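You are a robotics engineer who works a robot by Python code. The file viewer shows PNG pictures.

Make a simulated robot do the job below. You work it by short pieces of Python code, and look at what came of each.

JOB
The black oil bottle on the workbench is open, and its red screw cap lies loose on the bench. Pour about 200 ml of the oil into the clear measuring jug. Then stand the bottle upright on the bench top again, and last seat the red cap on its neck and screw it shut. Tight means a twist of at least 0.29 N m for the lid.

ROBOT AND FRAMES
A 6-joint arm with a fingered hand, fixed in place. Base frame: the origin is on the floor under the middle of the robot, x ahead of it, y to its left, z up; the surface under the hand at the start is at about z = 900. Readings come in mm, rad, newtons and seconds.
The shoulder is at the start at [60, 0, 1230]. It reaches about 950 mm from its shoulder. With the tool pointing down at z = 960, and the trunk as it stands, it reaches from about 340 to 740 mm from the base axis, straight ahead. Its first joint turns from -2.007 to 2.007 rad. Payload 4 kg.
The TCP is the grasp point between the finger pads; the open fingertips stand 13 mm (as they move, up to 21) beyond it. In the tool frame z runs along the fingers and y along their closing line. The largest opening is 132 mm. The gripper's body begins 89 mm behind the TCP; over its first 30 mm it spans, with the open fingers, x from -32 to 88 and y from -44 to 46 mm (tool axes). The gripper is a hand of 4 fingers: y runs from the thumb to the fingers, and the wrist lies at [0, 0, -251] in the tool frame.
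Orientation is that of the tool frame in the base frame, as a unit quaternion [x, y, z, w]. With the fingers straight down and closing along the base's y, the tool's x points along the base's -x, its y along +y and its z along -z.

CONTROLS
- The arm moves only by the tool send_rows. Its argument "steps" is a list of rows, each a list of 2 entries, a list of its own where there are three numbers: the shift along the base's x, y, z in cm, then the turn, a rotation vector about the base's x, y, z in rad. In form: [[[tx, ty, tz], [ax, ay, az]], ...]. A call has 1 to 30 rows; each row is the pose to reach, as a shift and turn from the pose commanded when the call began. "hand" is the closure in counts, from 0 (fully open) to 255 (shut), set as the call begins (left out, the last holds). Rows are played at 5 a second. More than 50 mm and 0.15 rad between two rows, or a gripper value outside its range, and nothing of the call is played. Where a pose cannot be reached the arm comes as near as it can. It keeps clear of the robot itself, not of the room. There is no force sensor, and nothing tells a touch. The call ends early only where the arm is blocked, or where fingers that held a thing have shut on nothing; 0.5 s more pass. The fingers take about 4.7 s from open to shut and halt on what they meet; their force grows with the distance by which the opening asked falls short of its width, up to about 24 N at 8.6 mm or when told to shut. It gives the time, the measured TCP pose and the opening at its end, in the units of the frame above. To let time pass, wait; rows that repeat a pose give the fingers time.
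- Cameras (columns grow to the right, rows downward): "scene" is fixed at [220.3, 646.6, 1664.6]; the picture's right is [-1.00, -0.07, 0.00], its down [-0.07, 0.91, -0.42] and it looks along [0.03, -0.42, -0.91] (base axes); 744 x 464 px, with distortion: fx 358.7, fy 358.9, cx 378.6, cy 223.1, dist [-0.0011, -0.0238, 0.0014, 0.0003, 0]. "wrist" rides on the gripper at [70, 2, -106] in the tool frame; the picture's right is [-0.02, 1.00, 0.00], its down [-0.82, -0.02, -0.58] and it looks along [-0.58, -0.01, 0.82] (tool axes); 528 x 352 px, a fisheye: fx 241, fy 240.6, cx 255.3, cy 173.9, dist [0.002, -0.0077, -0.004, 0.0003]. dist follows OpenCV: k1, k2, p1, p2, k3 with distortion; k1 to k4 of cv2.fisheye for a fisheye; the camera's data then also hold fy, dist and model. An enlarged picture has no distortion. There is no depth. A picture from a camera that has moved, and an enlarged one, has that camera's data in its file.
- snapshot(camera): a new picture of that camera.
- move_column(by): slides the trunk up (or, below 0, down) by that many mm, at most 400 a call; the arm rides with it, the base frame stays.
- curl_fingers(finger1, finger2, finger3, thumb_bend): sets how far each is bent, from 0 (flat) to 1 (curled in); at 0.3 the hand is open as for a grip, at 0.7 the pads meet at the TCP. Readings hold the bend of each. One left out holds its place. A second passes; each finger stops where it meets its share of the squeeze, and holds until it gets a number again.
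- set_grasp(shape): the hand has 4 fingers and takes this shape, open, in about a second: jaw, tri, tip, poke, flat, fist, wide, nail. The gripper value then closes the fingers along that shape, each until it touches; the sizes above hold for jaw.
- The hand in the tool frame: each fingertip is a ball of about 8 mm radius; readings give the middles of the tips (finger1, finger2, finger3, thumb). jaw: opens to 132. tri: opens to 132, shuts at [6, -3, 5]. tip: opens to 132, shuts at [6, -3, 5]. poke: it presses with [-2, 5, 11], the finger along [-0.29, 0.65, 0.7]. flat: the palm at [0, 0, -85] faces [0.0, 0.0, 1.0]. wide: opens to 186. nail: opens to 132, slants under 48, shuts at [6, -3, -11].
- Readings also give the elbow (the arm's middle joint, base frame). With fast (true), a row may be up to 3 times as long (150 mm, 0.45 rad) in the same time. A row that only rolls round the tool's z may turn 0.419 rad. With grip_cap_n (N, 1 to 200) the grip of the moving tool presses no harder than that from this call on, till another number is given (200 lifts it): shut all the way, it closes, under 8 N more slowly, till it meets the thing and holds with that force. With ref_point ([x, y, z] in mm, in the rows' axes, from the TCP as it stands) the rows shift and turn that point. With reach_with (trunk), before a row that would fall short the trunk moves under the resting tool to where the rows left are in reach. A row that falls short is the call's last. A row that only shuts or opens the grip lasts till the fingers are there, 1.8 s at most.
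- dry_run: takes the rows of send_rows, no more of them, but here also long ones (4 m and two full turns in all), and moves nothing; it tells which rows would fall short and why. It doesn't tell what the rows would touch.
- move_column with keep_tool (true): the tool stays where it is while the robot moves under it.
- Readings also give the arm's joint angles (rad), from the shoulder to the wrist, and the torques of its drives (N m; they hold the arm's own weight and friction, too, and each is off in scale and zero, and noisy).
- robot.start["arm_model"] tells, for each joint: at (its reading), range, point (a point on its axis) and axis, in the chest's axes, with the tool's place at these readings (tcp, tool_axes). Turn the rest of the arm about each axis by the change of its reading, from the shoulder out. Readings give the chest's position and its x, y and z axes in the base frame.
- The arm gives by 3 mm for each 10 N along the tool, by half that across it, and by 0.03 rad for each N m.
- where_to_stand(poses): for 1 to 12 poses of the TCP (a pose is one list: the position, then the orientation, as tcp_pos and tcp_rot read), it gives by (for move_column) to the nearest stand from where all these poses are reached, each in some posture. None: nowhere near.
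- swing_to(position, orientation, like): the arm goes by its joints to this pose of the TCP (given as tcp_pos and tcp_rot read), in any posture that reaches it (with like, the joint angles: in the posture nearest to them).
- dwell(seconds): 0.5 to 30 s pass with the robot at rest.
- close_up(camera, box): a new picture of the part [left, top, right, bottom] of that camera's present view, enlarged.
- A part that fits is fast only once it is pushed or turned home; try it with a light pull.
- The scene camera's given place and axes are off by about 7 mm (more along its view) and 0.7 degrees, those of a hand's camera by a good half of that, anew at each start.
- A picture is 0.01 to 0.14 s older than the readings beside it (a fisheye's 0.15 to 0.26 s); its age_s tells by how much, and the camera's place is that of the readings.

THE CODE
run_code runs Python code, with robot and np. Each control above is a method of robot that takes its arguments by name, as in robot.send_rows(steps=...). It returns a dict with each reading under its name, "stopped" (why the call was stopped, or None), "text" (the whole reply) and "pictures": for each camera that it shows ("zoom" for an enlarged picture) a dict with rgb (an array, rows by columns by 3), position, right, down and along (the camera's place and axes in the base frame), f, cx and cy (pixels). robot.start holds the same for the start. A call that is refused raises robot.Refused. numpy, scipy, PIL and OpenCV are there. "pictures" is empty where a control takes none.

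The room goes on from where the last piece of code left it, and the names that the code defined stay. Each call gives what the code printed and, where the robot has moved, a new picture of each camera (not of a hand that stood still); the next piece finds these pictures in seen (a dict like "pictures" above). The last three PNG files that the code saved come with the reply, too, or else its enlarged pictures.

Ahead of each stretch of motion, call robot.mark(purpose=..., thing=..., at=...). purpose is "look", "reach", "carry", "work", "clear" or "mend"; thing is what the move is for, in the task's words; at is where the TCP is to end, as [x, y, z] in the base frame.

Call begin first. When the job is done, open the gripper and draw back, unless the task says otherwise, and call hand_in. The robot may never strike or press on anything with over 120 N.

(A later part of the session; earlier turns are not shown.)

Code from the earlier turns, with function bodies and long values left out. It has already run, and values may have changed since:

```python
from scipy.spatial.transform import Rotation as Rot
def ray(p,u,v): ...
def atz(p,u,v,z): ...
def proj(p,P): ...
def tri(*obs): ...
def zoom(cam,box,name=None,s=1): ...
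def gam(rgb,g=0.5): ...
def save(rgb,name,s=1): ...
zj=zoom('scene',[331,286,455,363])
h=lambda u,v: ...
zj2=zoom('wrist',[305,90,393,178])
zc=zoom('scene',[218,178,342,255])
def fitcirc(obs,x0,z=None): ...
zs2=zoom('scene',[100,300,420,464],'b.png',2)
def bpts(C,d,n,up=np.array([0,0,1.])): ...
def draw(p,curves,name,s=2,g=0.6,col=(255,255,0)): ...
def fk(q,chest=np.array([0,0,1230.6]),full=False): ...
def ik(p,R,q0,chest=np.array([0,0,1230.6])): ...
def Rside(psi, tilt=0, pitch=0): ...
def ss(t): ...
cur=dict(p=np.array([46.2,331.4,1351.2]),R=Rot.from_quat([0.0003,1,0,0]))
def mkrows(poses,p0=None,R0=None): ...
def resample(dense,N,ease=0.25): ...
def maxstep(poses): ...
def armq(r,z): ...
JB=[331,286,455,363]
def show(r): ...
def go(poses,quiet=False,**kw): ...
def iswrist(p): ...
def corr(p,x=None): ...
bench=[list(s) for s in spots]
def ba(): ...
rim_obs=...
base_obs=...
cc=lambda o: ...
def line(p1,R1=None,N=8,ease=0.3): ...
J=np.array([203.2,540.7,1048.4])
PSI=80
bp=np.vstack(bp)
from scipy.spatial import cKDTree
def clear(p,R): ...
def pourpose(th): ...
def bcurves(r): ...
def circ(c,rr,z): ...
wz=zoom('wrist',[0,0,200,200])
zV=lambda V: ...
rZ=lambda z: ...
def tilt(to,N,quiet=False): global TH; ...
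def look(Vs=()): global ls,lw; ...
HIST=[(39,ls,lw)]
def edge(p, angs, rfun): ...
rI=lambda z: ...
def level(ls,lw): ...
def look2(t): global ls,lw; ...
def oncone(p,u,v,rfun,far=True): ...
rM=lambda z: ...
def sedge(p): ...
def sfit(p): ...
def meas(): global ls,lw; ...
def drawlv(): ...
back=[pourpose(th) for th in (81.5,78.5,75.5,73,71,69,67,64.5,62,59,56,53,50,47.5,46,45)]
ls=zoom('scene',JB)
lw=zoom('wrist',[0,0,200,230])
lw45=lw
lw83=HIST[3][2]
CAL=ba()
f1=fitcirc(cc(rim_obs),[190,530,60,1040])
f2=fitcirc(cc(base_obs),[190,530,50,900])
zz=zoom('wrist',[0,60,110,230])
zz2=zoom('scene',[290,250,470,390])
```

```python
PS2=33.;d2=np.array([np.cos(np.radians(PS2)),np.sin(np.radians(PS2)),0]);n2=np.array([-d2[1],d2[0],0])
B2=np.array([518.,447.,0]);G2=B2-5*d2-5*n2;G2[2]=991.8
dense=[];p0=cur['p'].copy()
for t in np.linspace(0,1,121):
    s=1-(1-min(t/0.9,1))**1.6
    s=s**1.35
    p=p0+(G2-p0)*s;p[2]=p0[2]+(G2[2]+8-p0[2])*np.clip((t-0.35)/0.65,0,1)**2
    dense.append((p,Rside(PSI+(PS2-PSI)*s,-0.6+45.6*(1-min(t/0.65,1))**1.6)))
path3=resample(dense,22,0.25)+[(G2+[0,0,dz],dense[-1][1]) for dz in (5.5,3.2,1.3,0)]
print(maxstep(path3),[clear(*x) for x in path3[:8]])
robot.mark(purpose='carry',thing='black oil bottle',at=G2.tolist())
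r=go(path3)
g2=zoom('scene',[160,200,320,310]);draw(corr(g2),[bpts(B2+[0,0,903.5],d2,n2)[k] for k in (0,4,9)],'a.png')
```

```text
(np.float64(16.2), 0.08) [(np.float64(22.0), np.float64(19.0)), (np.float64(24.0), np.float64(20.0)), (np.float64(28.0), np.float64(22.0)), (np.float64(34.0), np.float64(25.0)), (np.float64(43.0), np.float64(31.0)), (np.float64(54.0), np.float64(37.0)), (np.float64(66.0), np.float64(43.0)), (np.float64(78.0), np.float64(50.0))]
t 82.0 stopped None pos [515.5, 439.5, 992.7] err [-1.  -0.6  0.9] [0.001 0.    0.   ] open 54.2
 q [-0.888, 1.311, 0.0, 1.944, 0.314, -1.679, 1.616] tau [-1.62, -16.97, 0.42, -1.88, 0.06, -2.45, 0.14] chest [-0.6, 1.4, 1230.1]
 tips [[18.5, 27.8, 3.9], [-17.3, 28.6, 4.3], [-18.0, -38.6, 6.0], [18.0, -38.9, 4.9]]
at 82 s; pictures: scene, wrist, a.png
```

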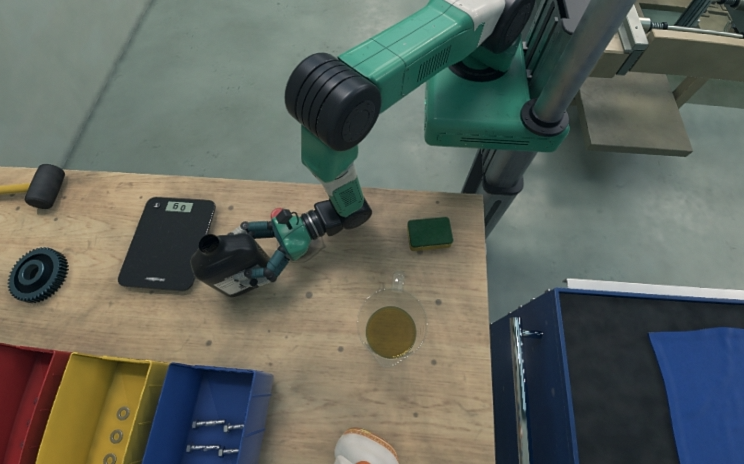

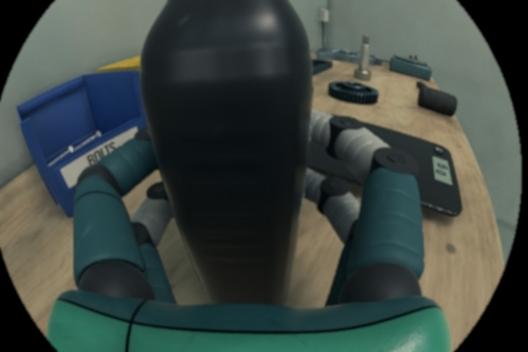

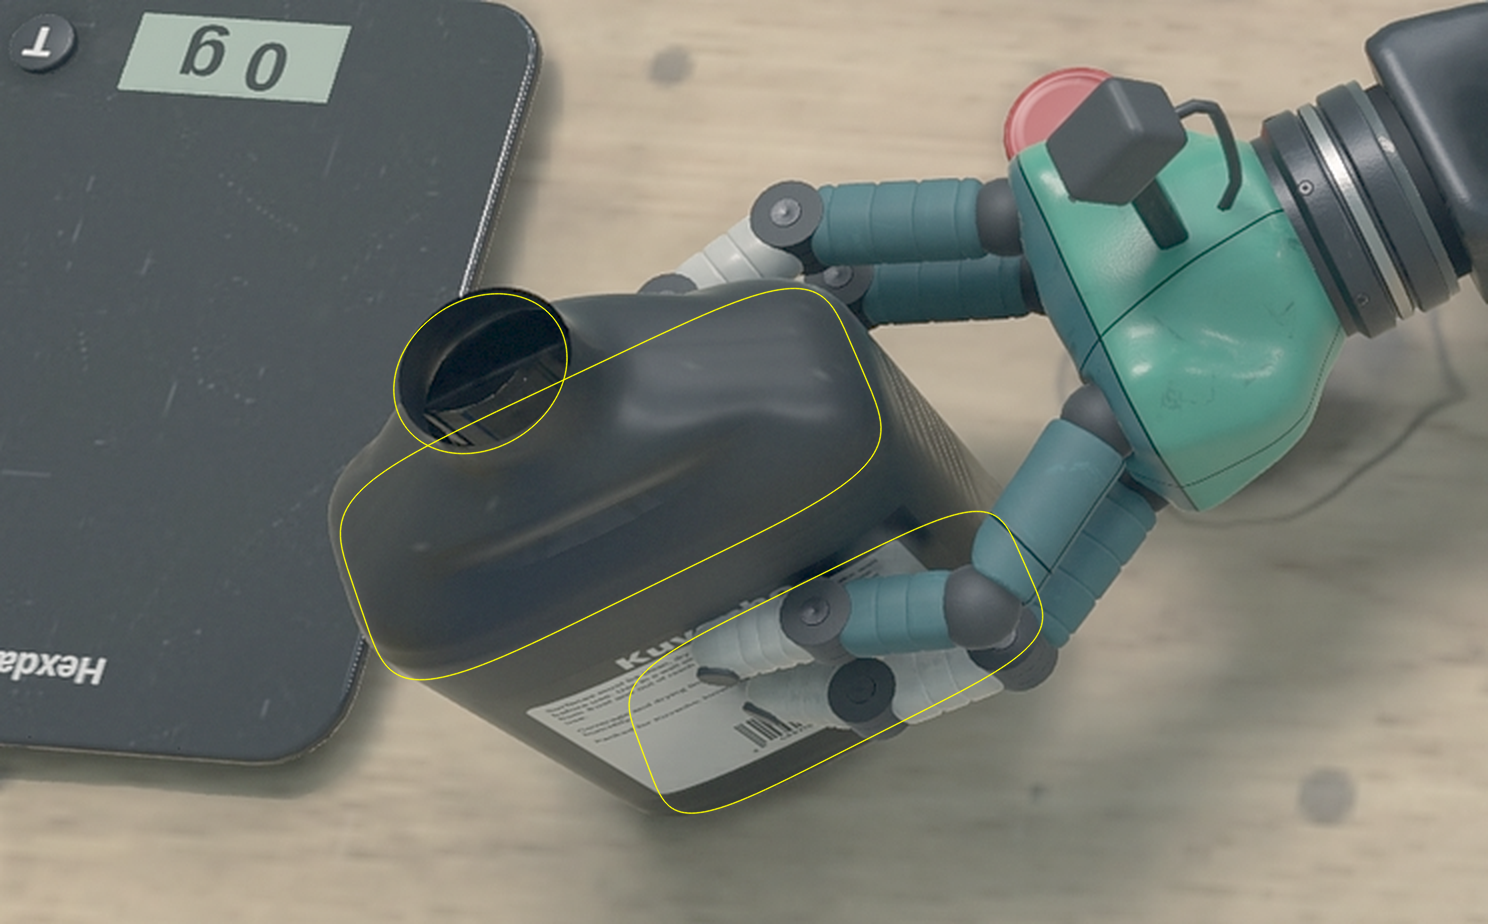

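```python
CAP=np.array([478.3,298.9,903.])
def azof(p): return np.degrees(np.arctan2(p[1],p[0]-60))
def Rarm(az,pitch,roll): return Rside(az,0,pitch)*Rot.from_rotvec([0,0,roll])
def bez(P,t):
    P=[np.array(p,float) for p in P]
    while len(P)>1: P=[a+(b-a)*t for a,b in zip(P,P[1:])]
    return P[0]
def handpts(op):
    y0=op/2+8;out=[]
    for x in(-28,-18,-8,8,18,28):
        for s in(-1,1):
            for z_ in np.arange(-85,14,7):
                yc=np.interp(z_,[-85,-45,-15,5],[28,35+0.5*y0,y0+9,y0])
                out+=[[x,s*(yc+10),z_],[x,s*(yc-9),z_]]
    out+=[[x,y,z_] for x in(-35,0,35) for y in(-46,-20,0,20,46) for z_ in(-85,-110,-138,-200,-250)]+[[90,y,z_] for y in(-18,18) for z_ in(-125,-85)]
    return np.array(out,float)
bt=cKDTree(np.array(r['tcp_pos'])+Rot.from_quat(r['tcp_rot']).apply(bp+[0,-1.7,0]))
p0=cur['p'].copy();pend=CAP+[0,0,75]
ctrl=[p0,p0-150*d2+[0,0,25],np.array([385,335,1030.]),np.array([470,295,1030.]),pend]
dense=[];roll0=np.radians(0.6);ROLL1=-3.2
for t in np.linspace(0,1,151):
    p=bez(ctrl,t);w=ss((t-0.12)/0.4)
    az=PS2*(1-w)+azof(p)*w
    dense.append((p,Rarm(az,90*(0.75*t+0.25*ss(t)),roll0+(ROLL1-roll0)*np.clip((t-0.2)/0.8,0,1)**1.25)))
print((dense[0][1]*cur['R'].inv()).magnitude())
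path4=resample(dense,30,0.15);print(maxstep(path4))
q=np.array(r['joint angles']);H=handpts(85)
for p,R in path4:
    q,ok=ik(p,R,q);print(p.round(),bt.query(p+R.apply(H))[0].min().round(),(p+R.apply(H))[:,2].min().round(),q.round(2),ok)
print(robot.dry_run(steps=mkrows(path4))['text'])
```

```text
0.0
(np.float64(27.5), 0.151)
[512. 437. 993.] 11.0 958.0 [-0.89  1.3   0.    1.96  0.32 -1.68  1.62] True
[501. 430. 995.] 7.0 963.0 [-0.9   1.28  0.    2.02  0.33 -1.68  1.63] True
[483. 418. 999.] 7.0 969.0 [-0.92  1.24  0.    2.12  0.35 -1.68  1.65] True
[ 461.  402. 1004.] 10.0 973.0 [-0.94  1.17  0.    2.24  0.36 -1.64  1.68] True
[ 441.  384. 1010.] 26.0 979.0 [-0.93  1.09  0.    2.36  0.32 -1.57  1.67] True
[ 432.  374. 1013.] 39.0 976.0 [-0.91  1.03  0.    2.42  0.26 -1.49  1.54] True
[ 426.  367. 1015.] 44.0 972.0 [-0.88  0.97  0.    2.46  0.2  -1.41  1.4 ] True
[ 422.  360. 1017.] 46.0 969.0 [-0.85  0.92  0.    2.48  0.14 -1.32  1.26] True
[ 420.  354. 1018.] 46.0 967.0 [-0.82  0.87  0.    2.49  0.09 -1.22  1.12] True
[ 419.  348. 1019.] 45.0 966.0 [-0.79  0.82  0.    2.49  0.05 -1.11  0.98] True
[ 420.  343. 1020.] 44.0 965.0 [-0.77  0.77  0.    2.48  0.02 -0.99  0.85] True
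[ 421.  338. 1021.] 41.0 965.0 [-0.75  0.73  0.    2.46  0.01 -0.87  0.71] True
[ 423.  333. 1021.] 37.0 966.0 [-0.74  0.7   0.    2.43 -0.   -0.74  0.57] True
[ 426.  328. 1021.] 33.0 969.0 [-0.73  0.67  0.    2.39 -0.   -0.62  0.42] True
[ 430.  324. 1020.] 30.0 971.0 [-0.72  0.66  0.    2.35 -0.   -0.5   0.27] True
[ 434.  320. 1020.] 29.0 974.0 [-0.71  0.65  0.    2.31 -0.   -0.38  0.13] True
[ 438.  316. 1018.] 29.0 977.0 [-0.7   0.64  0.    2.26 -0.   -0.27 -0.02] True
[ 443.  313. 1017.] 30.0 977.0 [-0.69  0.64  0.    2.21 -0.   -0.16 -0.17] True
[ 448.  310. 1015.] 32.0 977.0 [-0.67  0.65  0.    2.16 -0.   -0.06 -0.32] True
[ 453.  307. 1012.] 33.0 978.0 [-0.66  0.66  0.    2.1   0.    0.03 -0.47] True
[ 457.  305. 1009.] 33.0 978.0 [-0.65  0.68  0.    2.05  0.    0.12 -0.62] True
[ 462.  303. 1006.] 32.0 978.0 [-0.65  0.7   0.    1.99  0.    0.21 -0.77] True
[ 466.  301. 1002.] 30.0 978.0 [-0.64  0.72  0.    1.94  0.    0.29 -0.92] True
[470. 300. 998.] 27.0 977.0 [-0.63  0.75  0.    1.89  0.    0.36 -1.07] True
[473. 299. 993.] 26.0 975.0 [-0.63  0.78  0.    1.83  0.    0.43 -1.22] True
[475. 299. 988.] 28.0 973.0 [-0.62  0.8   0.    1.79  0.    0.49 -1.37] True
[477. 299. 984.] 32.0 970.0 [-0.62  0.82  0.    1.75  0.    0.53 -1.48] True
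[478. 299. 981.] 35.0 967.0 [-0.62  0.84  0.    1.73  0.    0.56 -1.56] True
[478. 299. 979.] 37.0 966.0 [-0.62  0.85  0.    1.71  0.    0.58 -1.61] True
[478. 299. 978.] 38.0 965.0 [-0.62  0.85  0.    1.71  0.    0.58 -1.63] True
would fall short: row 28 (row 28: joint 4, 5 at its end (1 is at the shoulder); short by 2.0 mm and 3.421 rad; another posture of the arm reaches the last pose; with reach_with the robot looks for a place from which the rows are in reach)
fingertips at the last pose, as now bent (base frame): [[447.0, 309.0, 974.0], [475.0, 332.0, 974.0], [516.0, 280.0, 972.0], [489.0, 257.0, 973.0]]
at 82 s; pictures: scene, wrist
```

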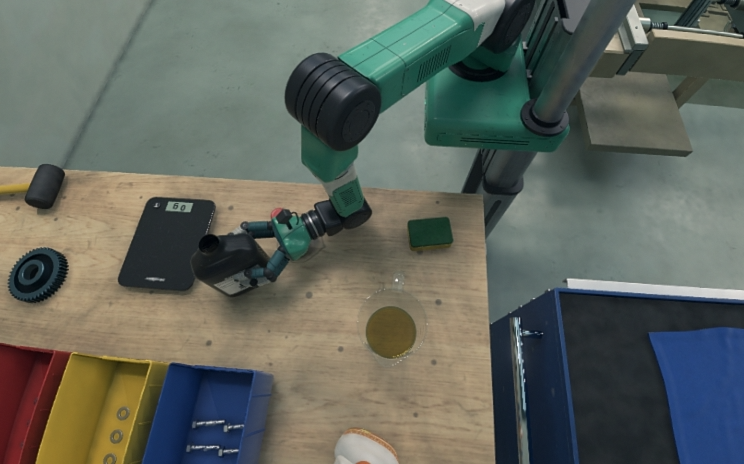

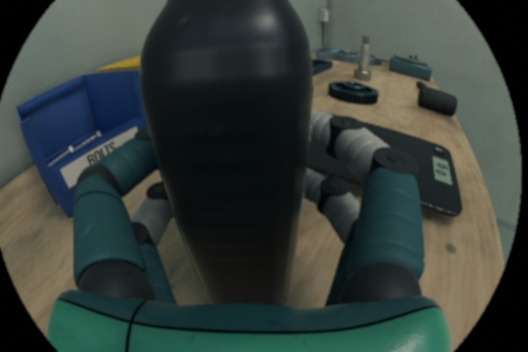

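```python
def mk4(ROLL1,daz=0,N=28):
    ts=np.linspace(0,1,151);q=np.array(r['joint angles']);base=[];j5=[]
    for t in ts:
        p=bez(ctrl,t);w=ss((t-0.12)/0.4);az=PS2*(1-w)+(azof(p)+daz)*w;pit=90*(0.75*t+0.25*ss(t));base.append((p,az,pit))
    for p,az,pit in base[::10]:
        q,ok=ik(p,Rarm(az,pit,0),q);j5.append(q[5])
    j5=np.interp(ts,ts[::10],j5)
    rate=ss((ts-0.17)/0.12)*ss((abs(j5)-0.17)/0.3);c=np.cumsum(rate);c/=c[-1]
    return resample([(p,Rarm(az,pit,roll0+(ROLL1-roll0)*k)) for (p,az,pit),k in zip(base,c)],N,0.15)
ctrl=[p0,p0-150*d2+[0,0,25],np.array([380,325,1030.]),np.array([465,290,1030.]),pend]
for daz in (-0.7,0.7,0):
    path4=mk4(-2.8,daz,30);print(daz,maxstep(path4),robot.dry_run(steps=mkrows(path4))['text'][:150])
q=np.array(r['joint angles'])
for p,R in path4:
    q,ok=ik(p,R,q);print(p.round(),bt.query(p+R.apply(H))[0].min().round(),(p+R.apply(H))[:,2].min().round(),q.round(2),ok)
```

```text
-0.7 (np.float64(27.9), 0.145) every row is in reach
fingertips at the last pose, as now bent (base frame): [[453.0, 321.0, 974.0], [488.0, 330.0, 974.0], [506.0, 267.0, 972.0], [47
0.7 (np.float64(27.8), 0.146) every row is in reach
fingertips at the last pose, as now bent (base frame): [[453.0, 320.0, 974.0], [487.0, 331.0, 974.0], [506.0, 267.0, 972.0], [47
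0 (np.float64(27.9), 0.146) every row is in reach
fingertips at the last pose, as now bent (base frame): [[453.0, 321.0, 974.0], [488.0, 331.0, 974.0], [506.0, 267.0, 972.0], [47
[513. 438. 993.] 11.0 958.0 [-0.89  1.3   0.    1.96  0.32 -1.68  1.62] True
[502. 430. 995.] 7.0 963.0 [-0.9   1.28  0.    2.02  0.33 -1.68  1.63] True
[484. 418. 999.] 7.0 969.0 [-0.92  1.24  0.    2.11  0.35 -1.68  1.65] True
[ 463.  402. 1003.] 9.0 973.0 [-0.94  1.18  0.    2.23  0.36 -1.65  1.68] True
[ 442.  385. 1009.] 25.0 978.0 [-0.94  1.1   0.    2.35  0.32 -1.58  1.67] True
[ 433.  375. 1012.] 38.0 975.0 [-0.92  1.04  0.    2.41  0.27 -1.52  1.55] True
[ 428.  369. 1014.] 43.0 970.0 [-0.9   1.01  0.    2.45  0.23 -1.48  1.41] True
[ 424.  364. 1015.] 44.0 966.0 [-0.88  0.97  0.    2.47  0.2  -1.43  1.27] True
[ 422.  359. 1016.] 44.0 963.0 [-0.86  0.94  0.    2.49  0.16 -1.37  1.12] True
[ 419.  354. 1017.] 44.0 961.0 [-0.84  0.9   0.    2.5   0.12 -1.31  0.98] True
[ 418.  350. 1018.] 44.0 959.0 [-0.82  0.87  0.    2.51  0.09 -1.23  0.84] True
[ 417.  345. 1019.] 42.0 959.0 [-0.8   0.83  0.    2.51  0.06 -1.16  0.7 ] True
[ 417.  341. 1020.] 40.0 960.0 [-0.78  0.8   0.    2.5   0.04 -1.07  0.56] True
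[ 417.  337. 1020.] 39.0 961.0 [-0.77  0.77  0.    2.49  0.02 -0.99  0.42] True
[ 418.  333. 1021.] 39.0 964.0 [-0.75  0.74  0.    2.48  0.01 -0.9   0.28] True
[ 419.  329. 1021.] 39.0 967.0 [-0.74  0.71  0.    2.46  0.   -0.8   0.14] True
[ 421.  326. 1021.] 40.0 971.0 [-0.73  0.69  0.    2.43 -0.   -0.7  -0.  ] True
[ 423.  322. 1021.] 41.0 971.0 [-0.73  0.67  0.    2.41 -0.   -0.61 -0.15] True
[ 426.  319. 1020.] 41.0 971.0 [-0.72  0.65  0.    2.37 -0.   -0.51 -0.29] True
[ 430.  315. 1020.] 40.0 973.0 [-0.71  0.64  0.    2.34 -0.   -0.41 -0.43] True
[ 436.  311. 1018.] 39.0 975.0 [-0.69  0.64  0.    2.27 -0.   -0.25 -0.56] True
[ 448.  304. 1013.] 39.0 978.0 [-0.66  0.65  0.    2.14 -0.01 -0.   -0.56] True
[ 461.  299. 1004.] 35.0 977.0 [-0.64  0.7   0.    1.99  0.    0.23 -0.57] True
[468. 298. 997.] 34.0 975.0 [-0.63  0.75  0.    1.89  0.    0.36 -0.7 ] True
[472. 298. 992.] 33.0 973.0 [-0.63  0.78  0.    1.83  0.    0.43 -0.84] True
[475. 298. 987.] 31.0 971.0 [-0.62  0.8   0.    1.79  0.    0.49 -0.98] True
[477. 298. 983.] 28.0 969.0 [-0.62  0.82  0.    1.75  0.    0.53 -1.09] True
[478. 299. 980.] 25.0 967.0 [-0.62  0.84  0.    1.73  0.    0.56 -1.17] True
[478. 299. 979.] 24.0 965.0 [-0.62  0.85  0.    1.71  0.    0.58 -1.21] True
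[478. 299. 978.] 24.0 965.0 [-0.62  0.85  0.    1.71  0.    0.58 -1.23] True
at 82 s; pictures: scene, wrist
```

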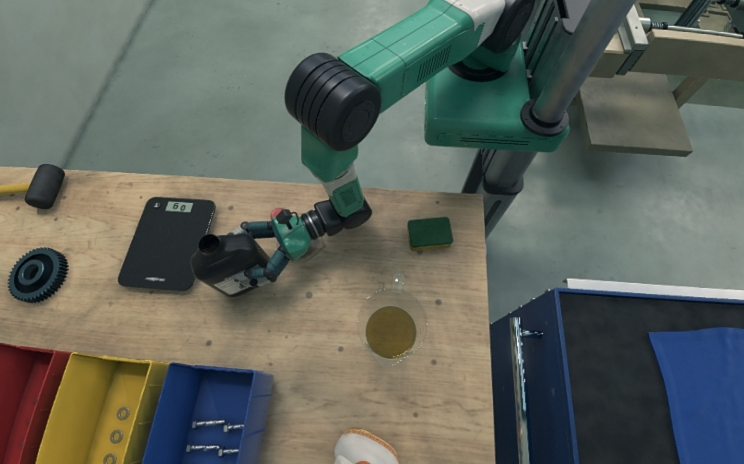

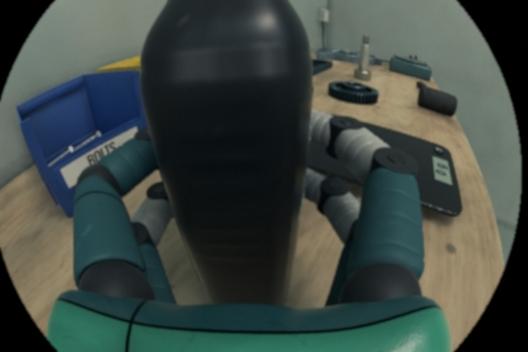

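```python
robot.mark(purpose='clear',thing='black oil bottle',at=path4[5][0].tolist())
r=go([(cur['p'],cur['R'])],hand=80)
assert r['opening']>80
gb=zoom('scene',[160,215,284,292]);gbw=zoom('wrist',[0,0,260,200])
robot.mark(purpose='reach',thing='red cap',at=[478.3,298.9,920])
r=go(path4)
cw=zoom('wrist',[190,40,330,180]);draw(corr(cw),[circ(CAP,19.4,903.5),circ(CAP,19.4,923.4)],'a.png',g=0.8)
cs=zoom('scene',[190,140,350,260]);draw(corr(cs),[circ(CAP,19.4,903.5),circ(CAP,19.4,923.4)]+[[np.array(r['tcp_pos'])+Rot.from_quat(r['tcp_rot']).apply(f)] for f in r['fingertips']],'b.png',g=0.8)
save(gbw['rgb'],'c.png',2)
```

```text
t 83.4 stopped None pos [516.2, 438.9, 992.3] err [-0.3 -1.2  0.5] [-0.001 -0.003  0.   ] open 90.9
 q [-0.888, 1.312, 0.0, 1.943, 0.314, -1.681, 1.614] tau [-0.9, -16.25, 0.57, -1.45, 0.0, -1.43, 0.1] chest [-0.3, 0.9, 1231.1]
 tips [[17.8, 54.0, 5.0], [-17.9, 53.3, 5.0], [-17.4, -53.9, 5.0], [18.6, -53.6, 5.6]]
t 89.7 stopped None pos [479.1, 297.6, 977.7] err [ 0.8 -1.3 -0.3] [0.002 0.002 0.002] open 91.0
 q [-0.618, 0.852, 0.0, 1.71, 0.003, 0.579, -1.234] tau [-0.89, -15.42, 0.22, -4.15, 0.02, 0.17, 0.09] chest [-0.3, 1.0, 1231.1]
 tips [[17.8, 54.0, 5.0], [-17.9, 53.3, 5.0], [-17.4, -53.9, 5.0], [18.6, -53.6, 5.6]]
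at 90 s; pictures: scene, wrist, a.png, b.png, c.png
```

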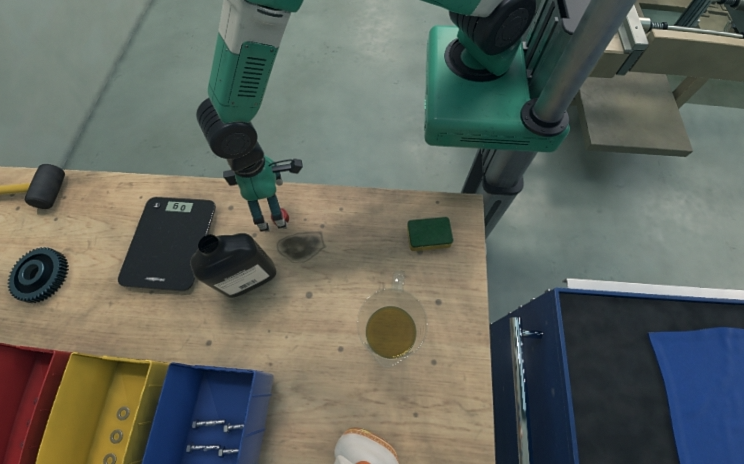

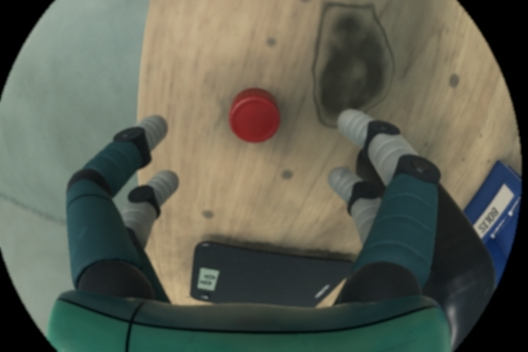

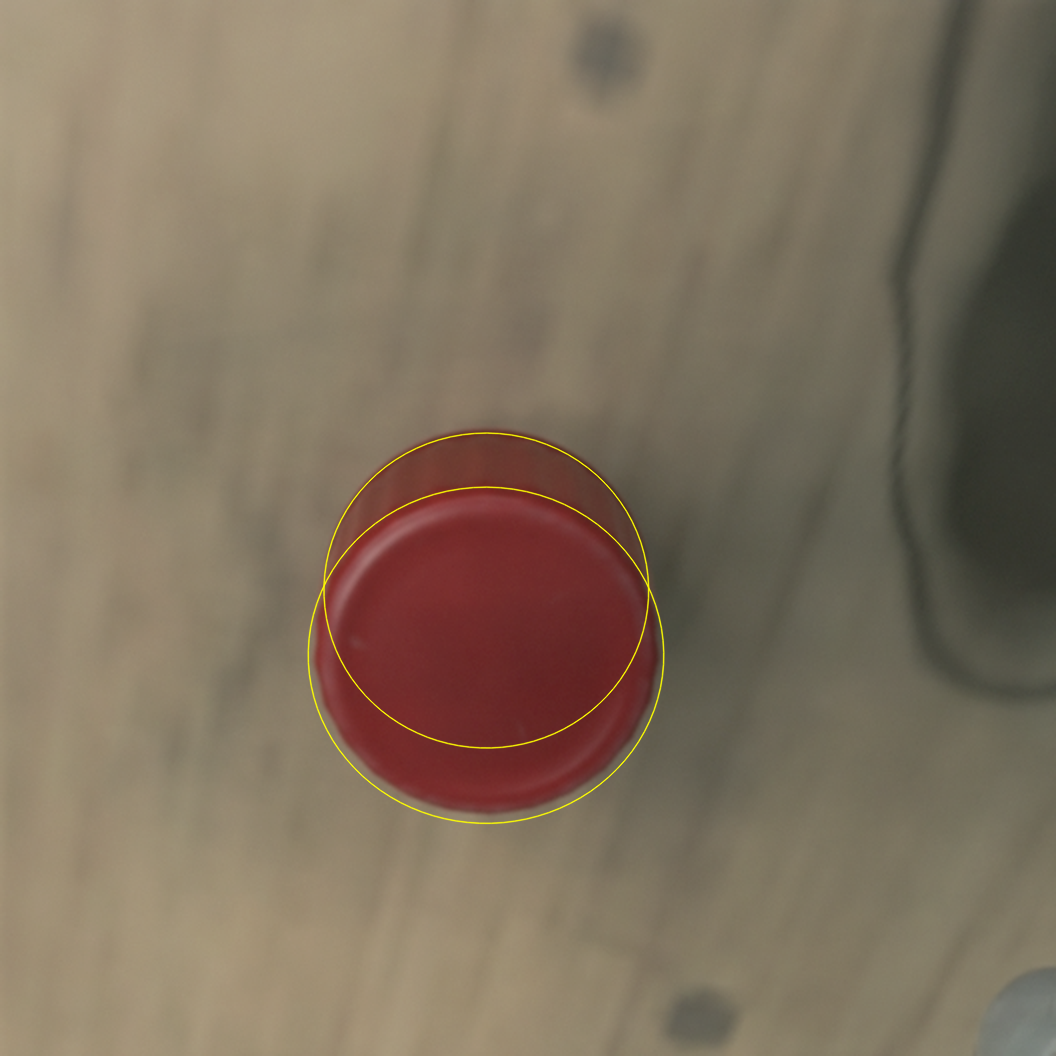

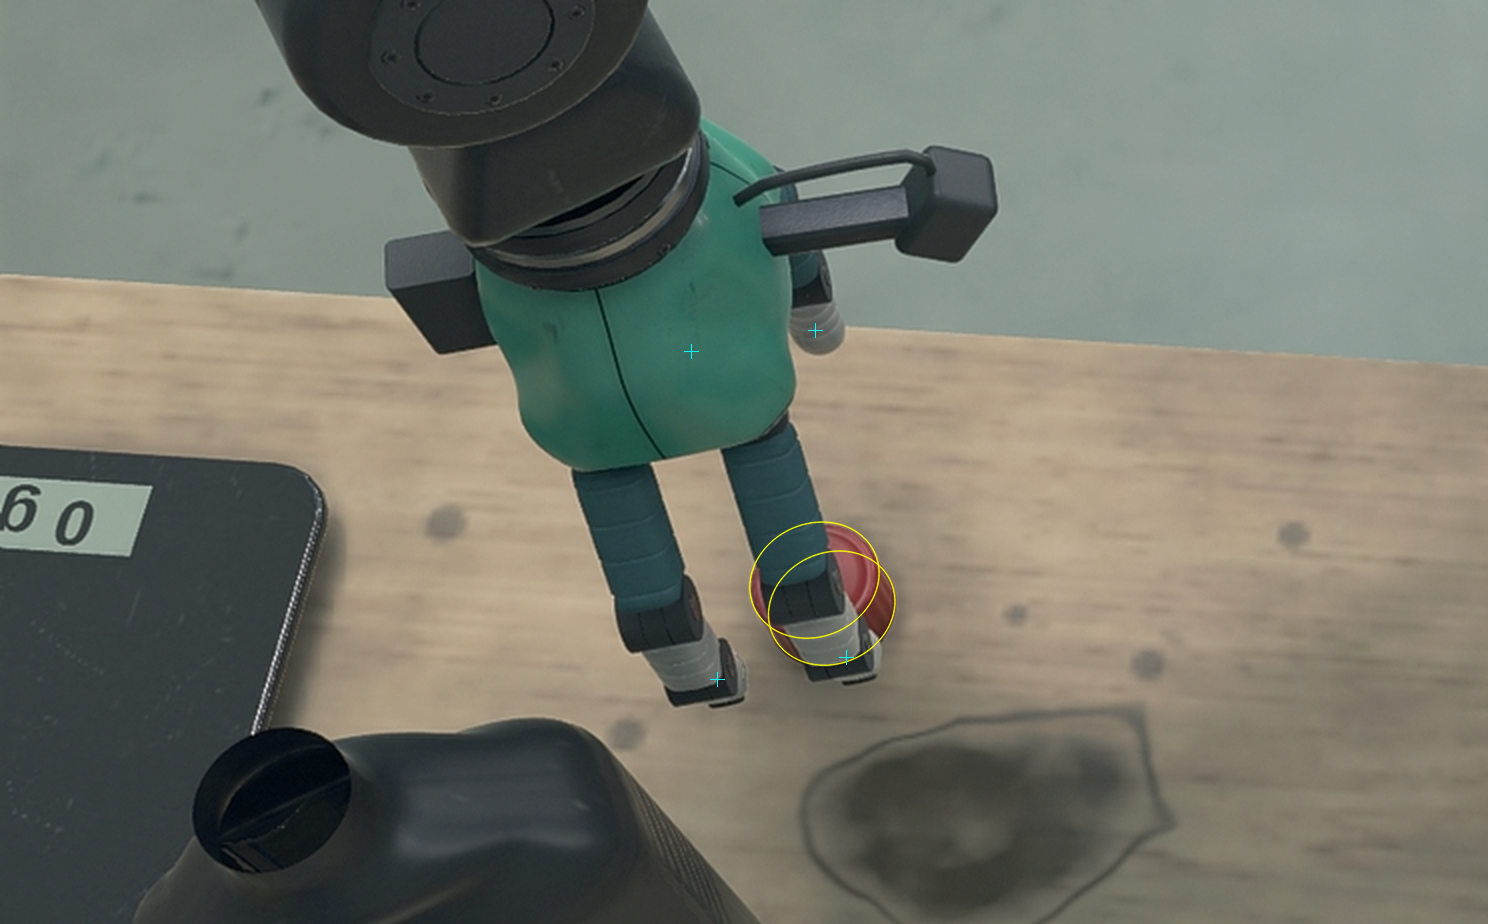

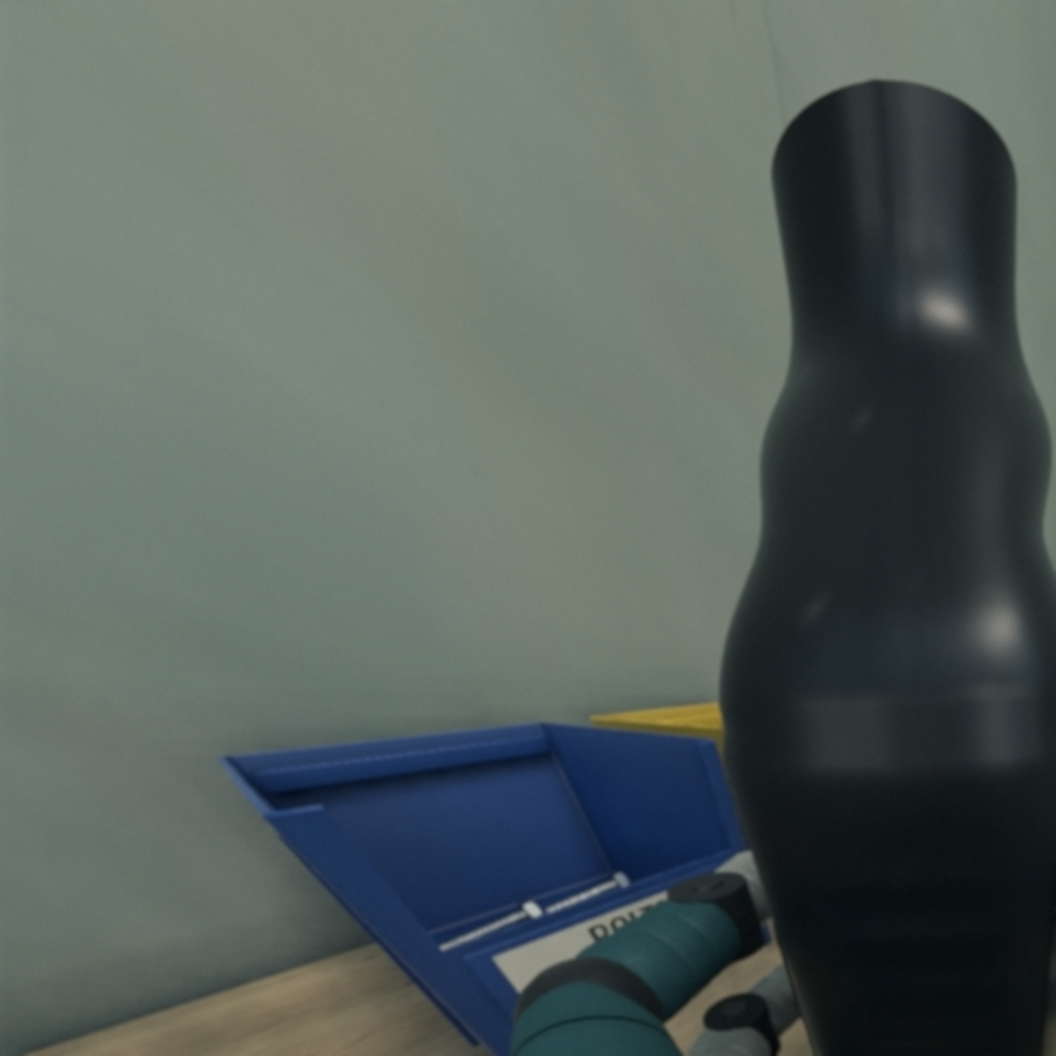

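```python
cw2=zoom('wrist',[150,130,330,260]);save(cw2['rgb'],'a.png',2)
bench[1].append((cw,*h(701,1019)));bench[2].append((cw,*h(605,54)))
CAL=ba()
print('cap top',fitcirc(cc([(zc,[(631,460),(740,358),(660,398),(800,375)]),(cw,[(315,655),(657,655),(487,813),(365,765),(608,765)])]),[480,300,20,920]))
print('cap bottom',fitcirc(cc([(zc,[(857,485),(750,581),(825,550),(690,563)]),(cw,[(487,430),(372,477),(603,477),(326,570),(648,570)])]),[480,300,20,900]))
nb=zoom('scene',[165,222,289,299]);save(gam(nb['rgb'],0.5),'b.png',2)
```

```text
cal [ 9.5232e+00 -7.7340e+00  3.1550e-01 -5.7000e-03 -1.3200e-02  2.1000e-03
  1.6845e+00  2.8265e+00  2.3500e-02 -1.7000e-03 -1.6000e-03 -7.0000e-04] bench 902.6 rms 0.98 4.1
[[ 551.3  468.8 1113.4]
 [ 478.5  298.8  923.3]
 [ 500.   472.   934.3]
 [ 151.6  536.3  940.9]
 [ 145.9  535.  1025. ]]
cap top (array([478. , 298.9,  18.9, 923. ]), np.float64(0.58))
cap bottom (array([478.2, 299.1,  19.4, 902.9]), np.float64(0.12))
at 90 s; pictures: a.png, b.png
```

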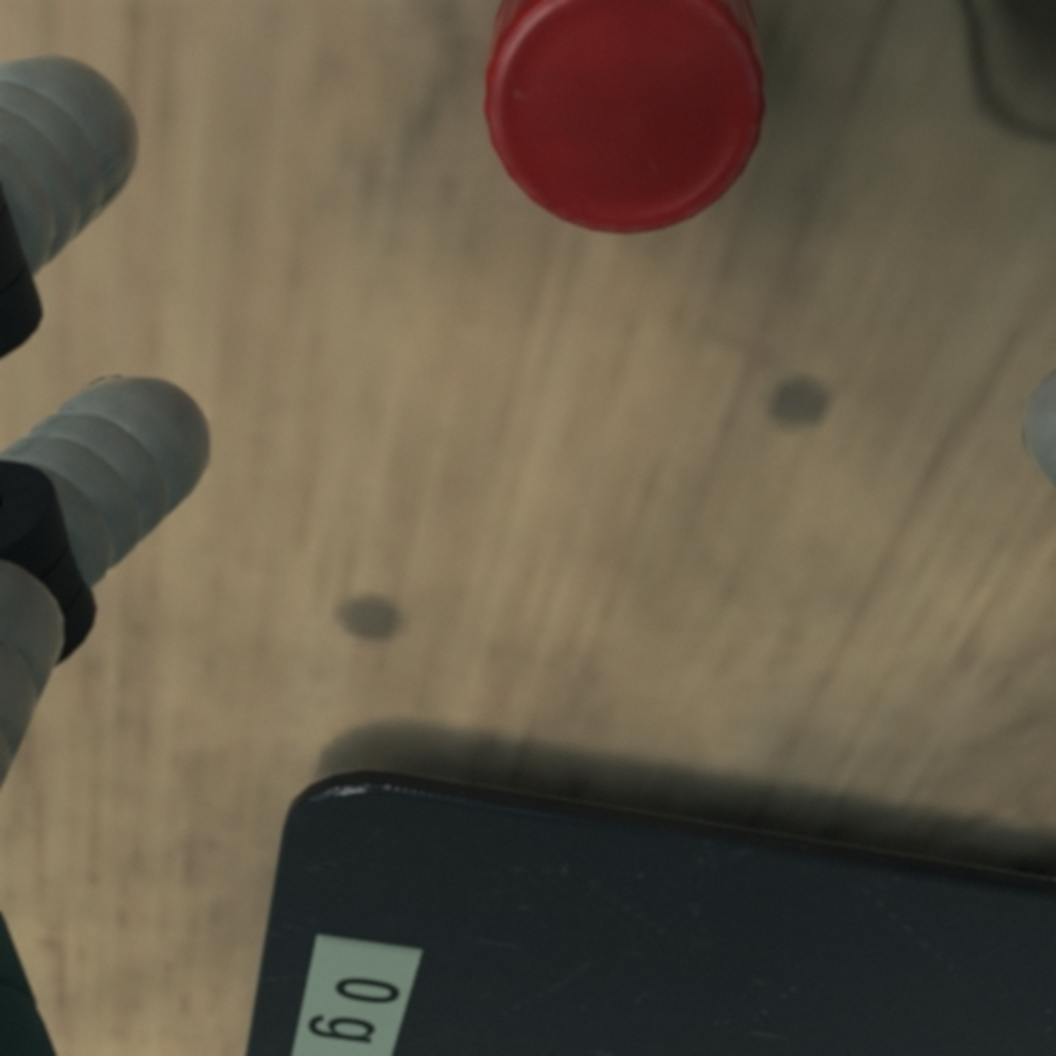

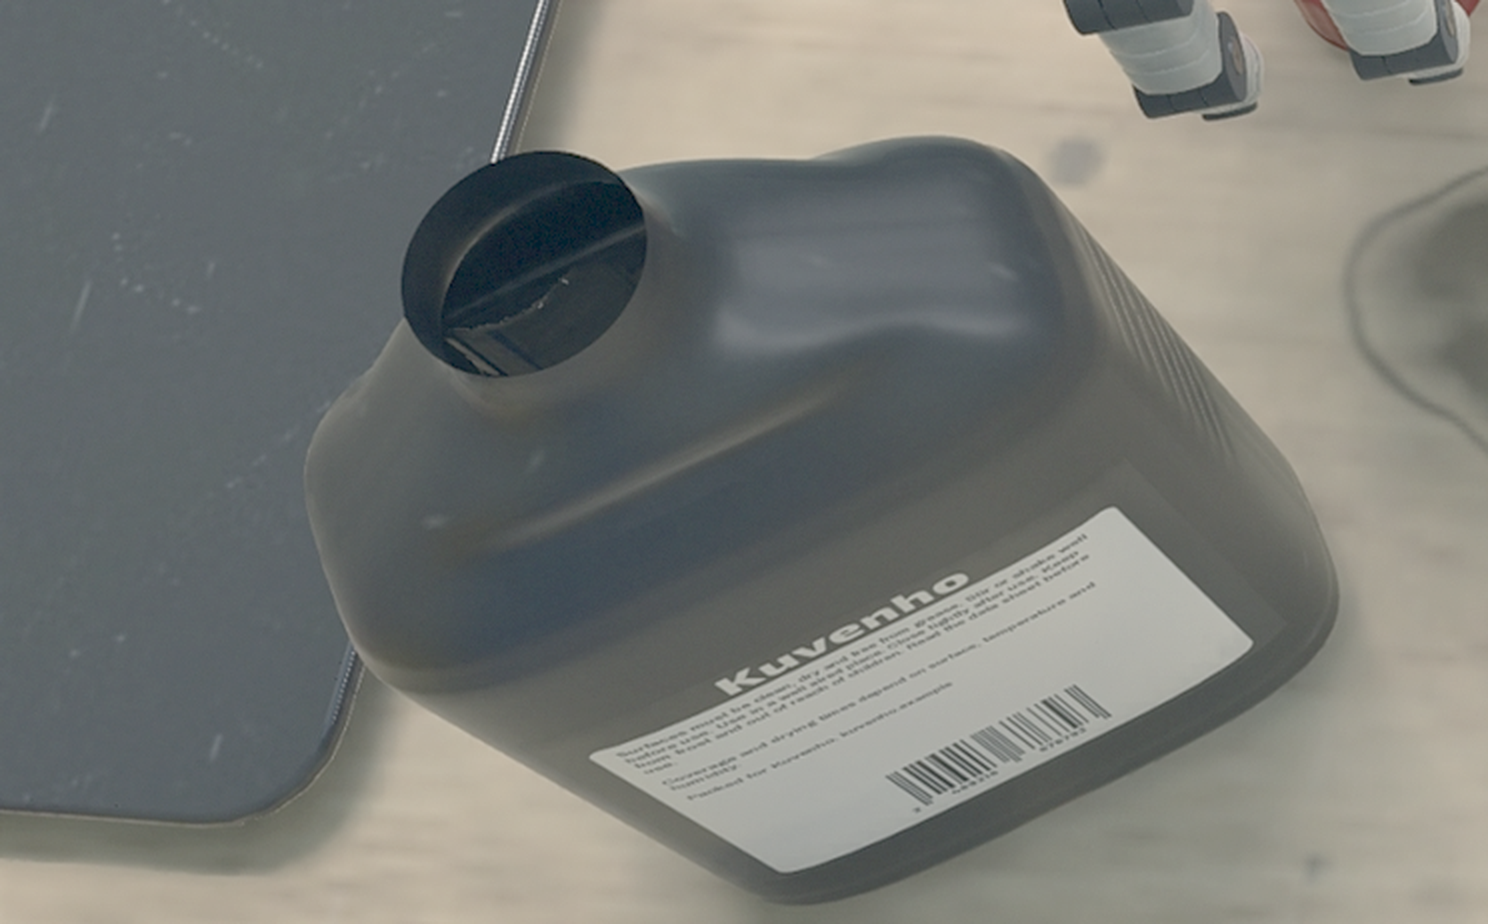

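```python
NK=atz(corr(nb),*h(524.5,264),1113.4);print('neck',NK)
robot.mark(purpose='reach',thing='red cap',at=[478.2,299,919])
r=go(line([478.2,299,919.3],N=8),hand=165)
c1=zoom('wrist',[170,90,340,260]);draw(corr(c1),[circ(CAP,19.4,902.9),circ(CAP,18.9,923)]+[[np.array(r['tcp_pos'])+Rot.from_quat(r['tcp_rot']).apply(f)] for f in r['fingertips']],'a.png',g=0.8)
r=go([(cur['p'],cur['R'])],hand=255)
c2=zoom('wrist',[170,90,340,260]);draw(corr(c2),[circ(CAP,19.4,902.9),circ(CAP,18.9,923)]+[[np.array(r['tcp_pos'])+Rot.from_quat(r['tcp_rot']).apply(f)] for f in r['fingertips']],'b.png',g=0.8)
zoom('scene',[218,168,342,245],'c.png',2);r_cap=r
```

```text
neck [ 517.5841468   446.39991757 1113.4       ]
t 91.6 stopped None pos [478.0, 298.7, 918.2] err [-0.2 -0.3 -1.1] [0.002 0.002 0.   ] open 46.1
 q [-0.62, 0.972, 0.0, 1.695, 0.003, 0.473, -1.232] tau [-1.25, -16.5, 0.08, -3.45, 0.02, 0.0, 0.02] chest [-0.2, 0.9, 1231.1]
 tips [[17.8, 30.9, 5.5], [-18.1, 30.8, 4.1], [-18.1, -31.5, 5.7], [17.2, -31.2, 5.0]]
t 93.4 stopped None pos [478.0, 298.7, 918.6] err [-0.2 -0.3 -0.7] [0.002 0.002 0.   ] open 20.0
 q [-0.62, 0.972, 0.0, 1.696, 0.003, 0.473, -1.232] tau [-0.98, -16.01, 0.04, -3.33, 0.0, 0.09, 0.12] chest [-0.3, 0.9, 1231.1]
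 tips [[18.1, 14.9, 4.1], [-18.0, 16.6, 4.0], [-18.2, -17.1, 3.3], [18.8, -15.1, 5.0]]
at 93 s; pictures: scene, wrist, a.png, b.png, c.png
```

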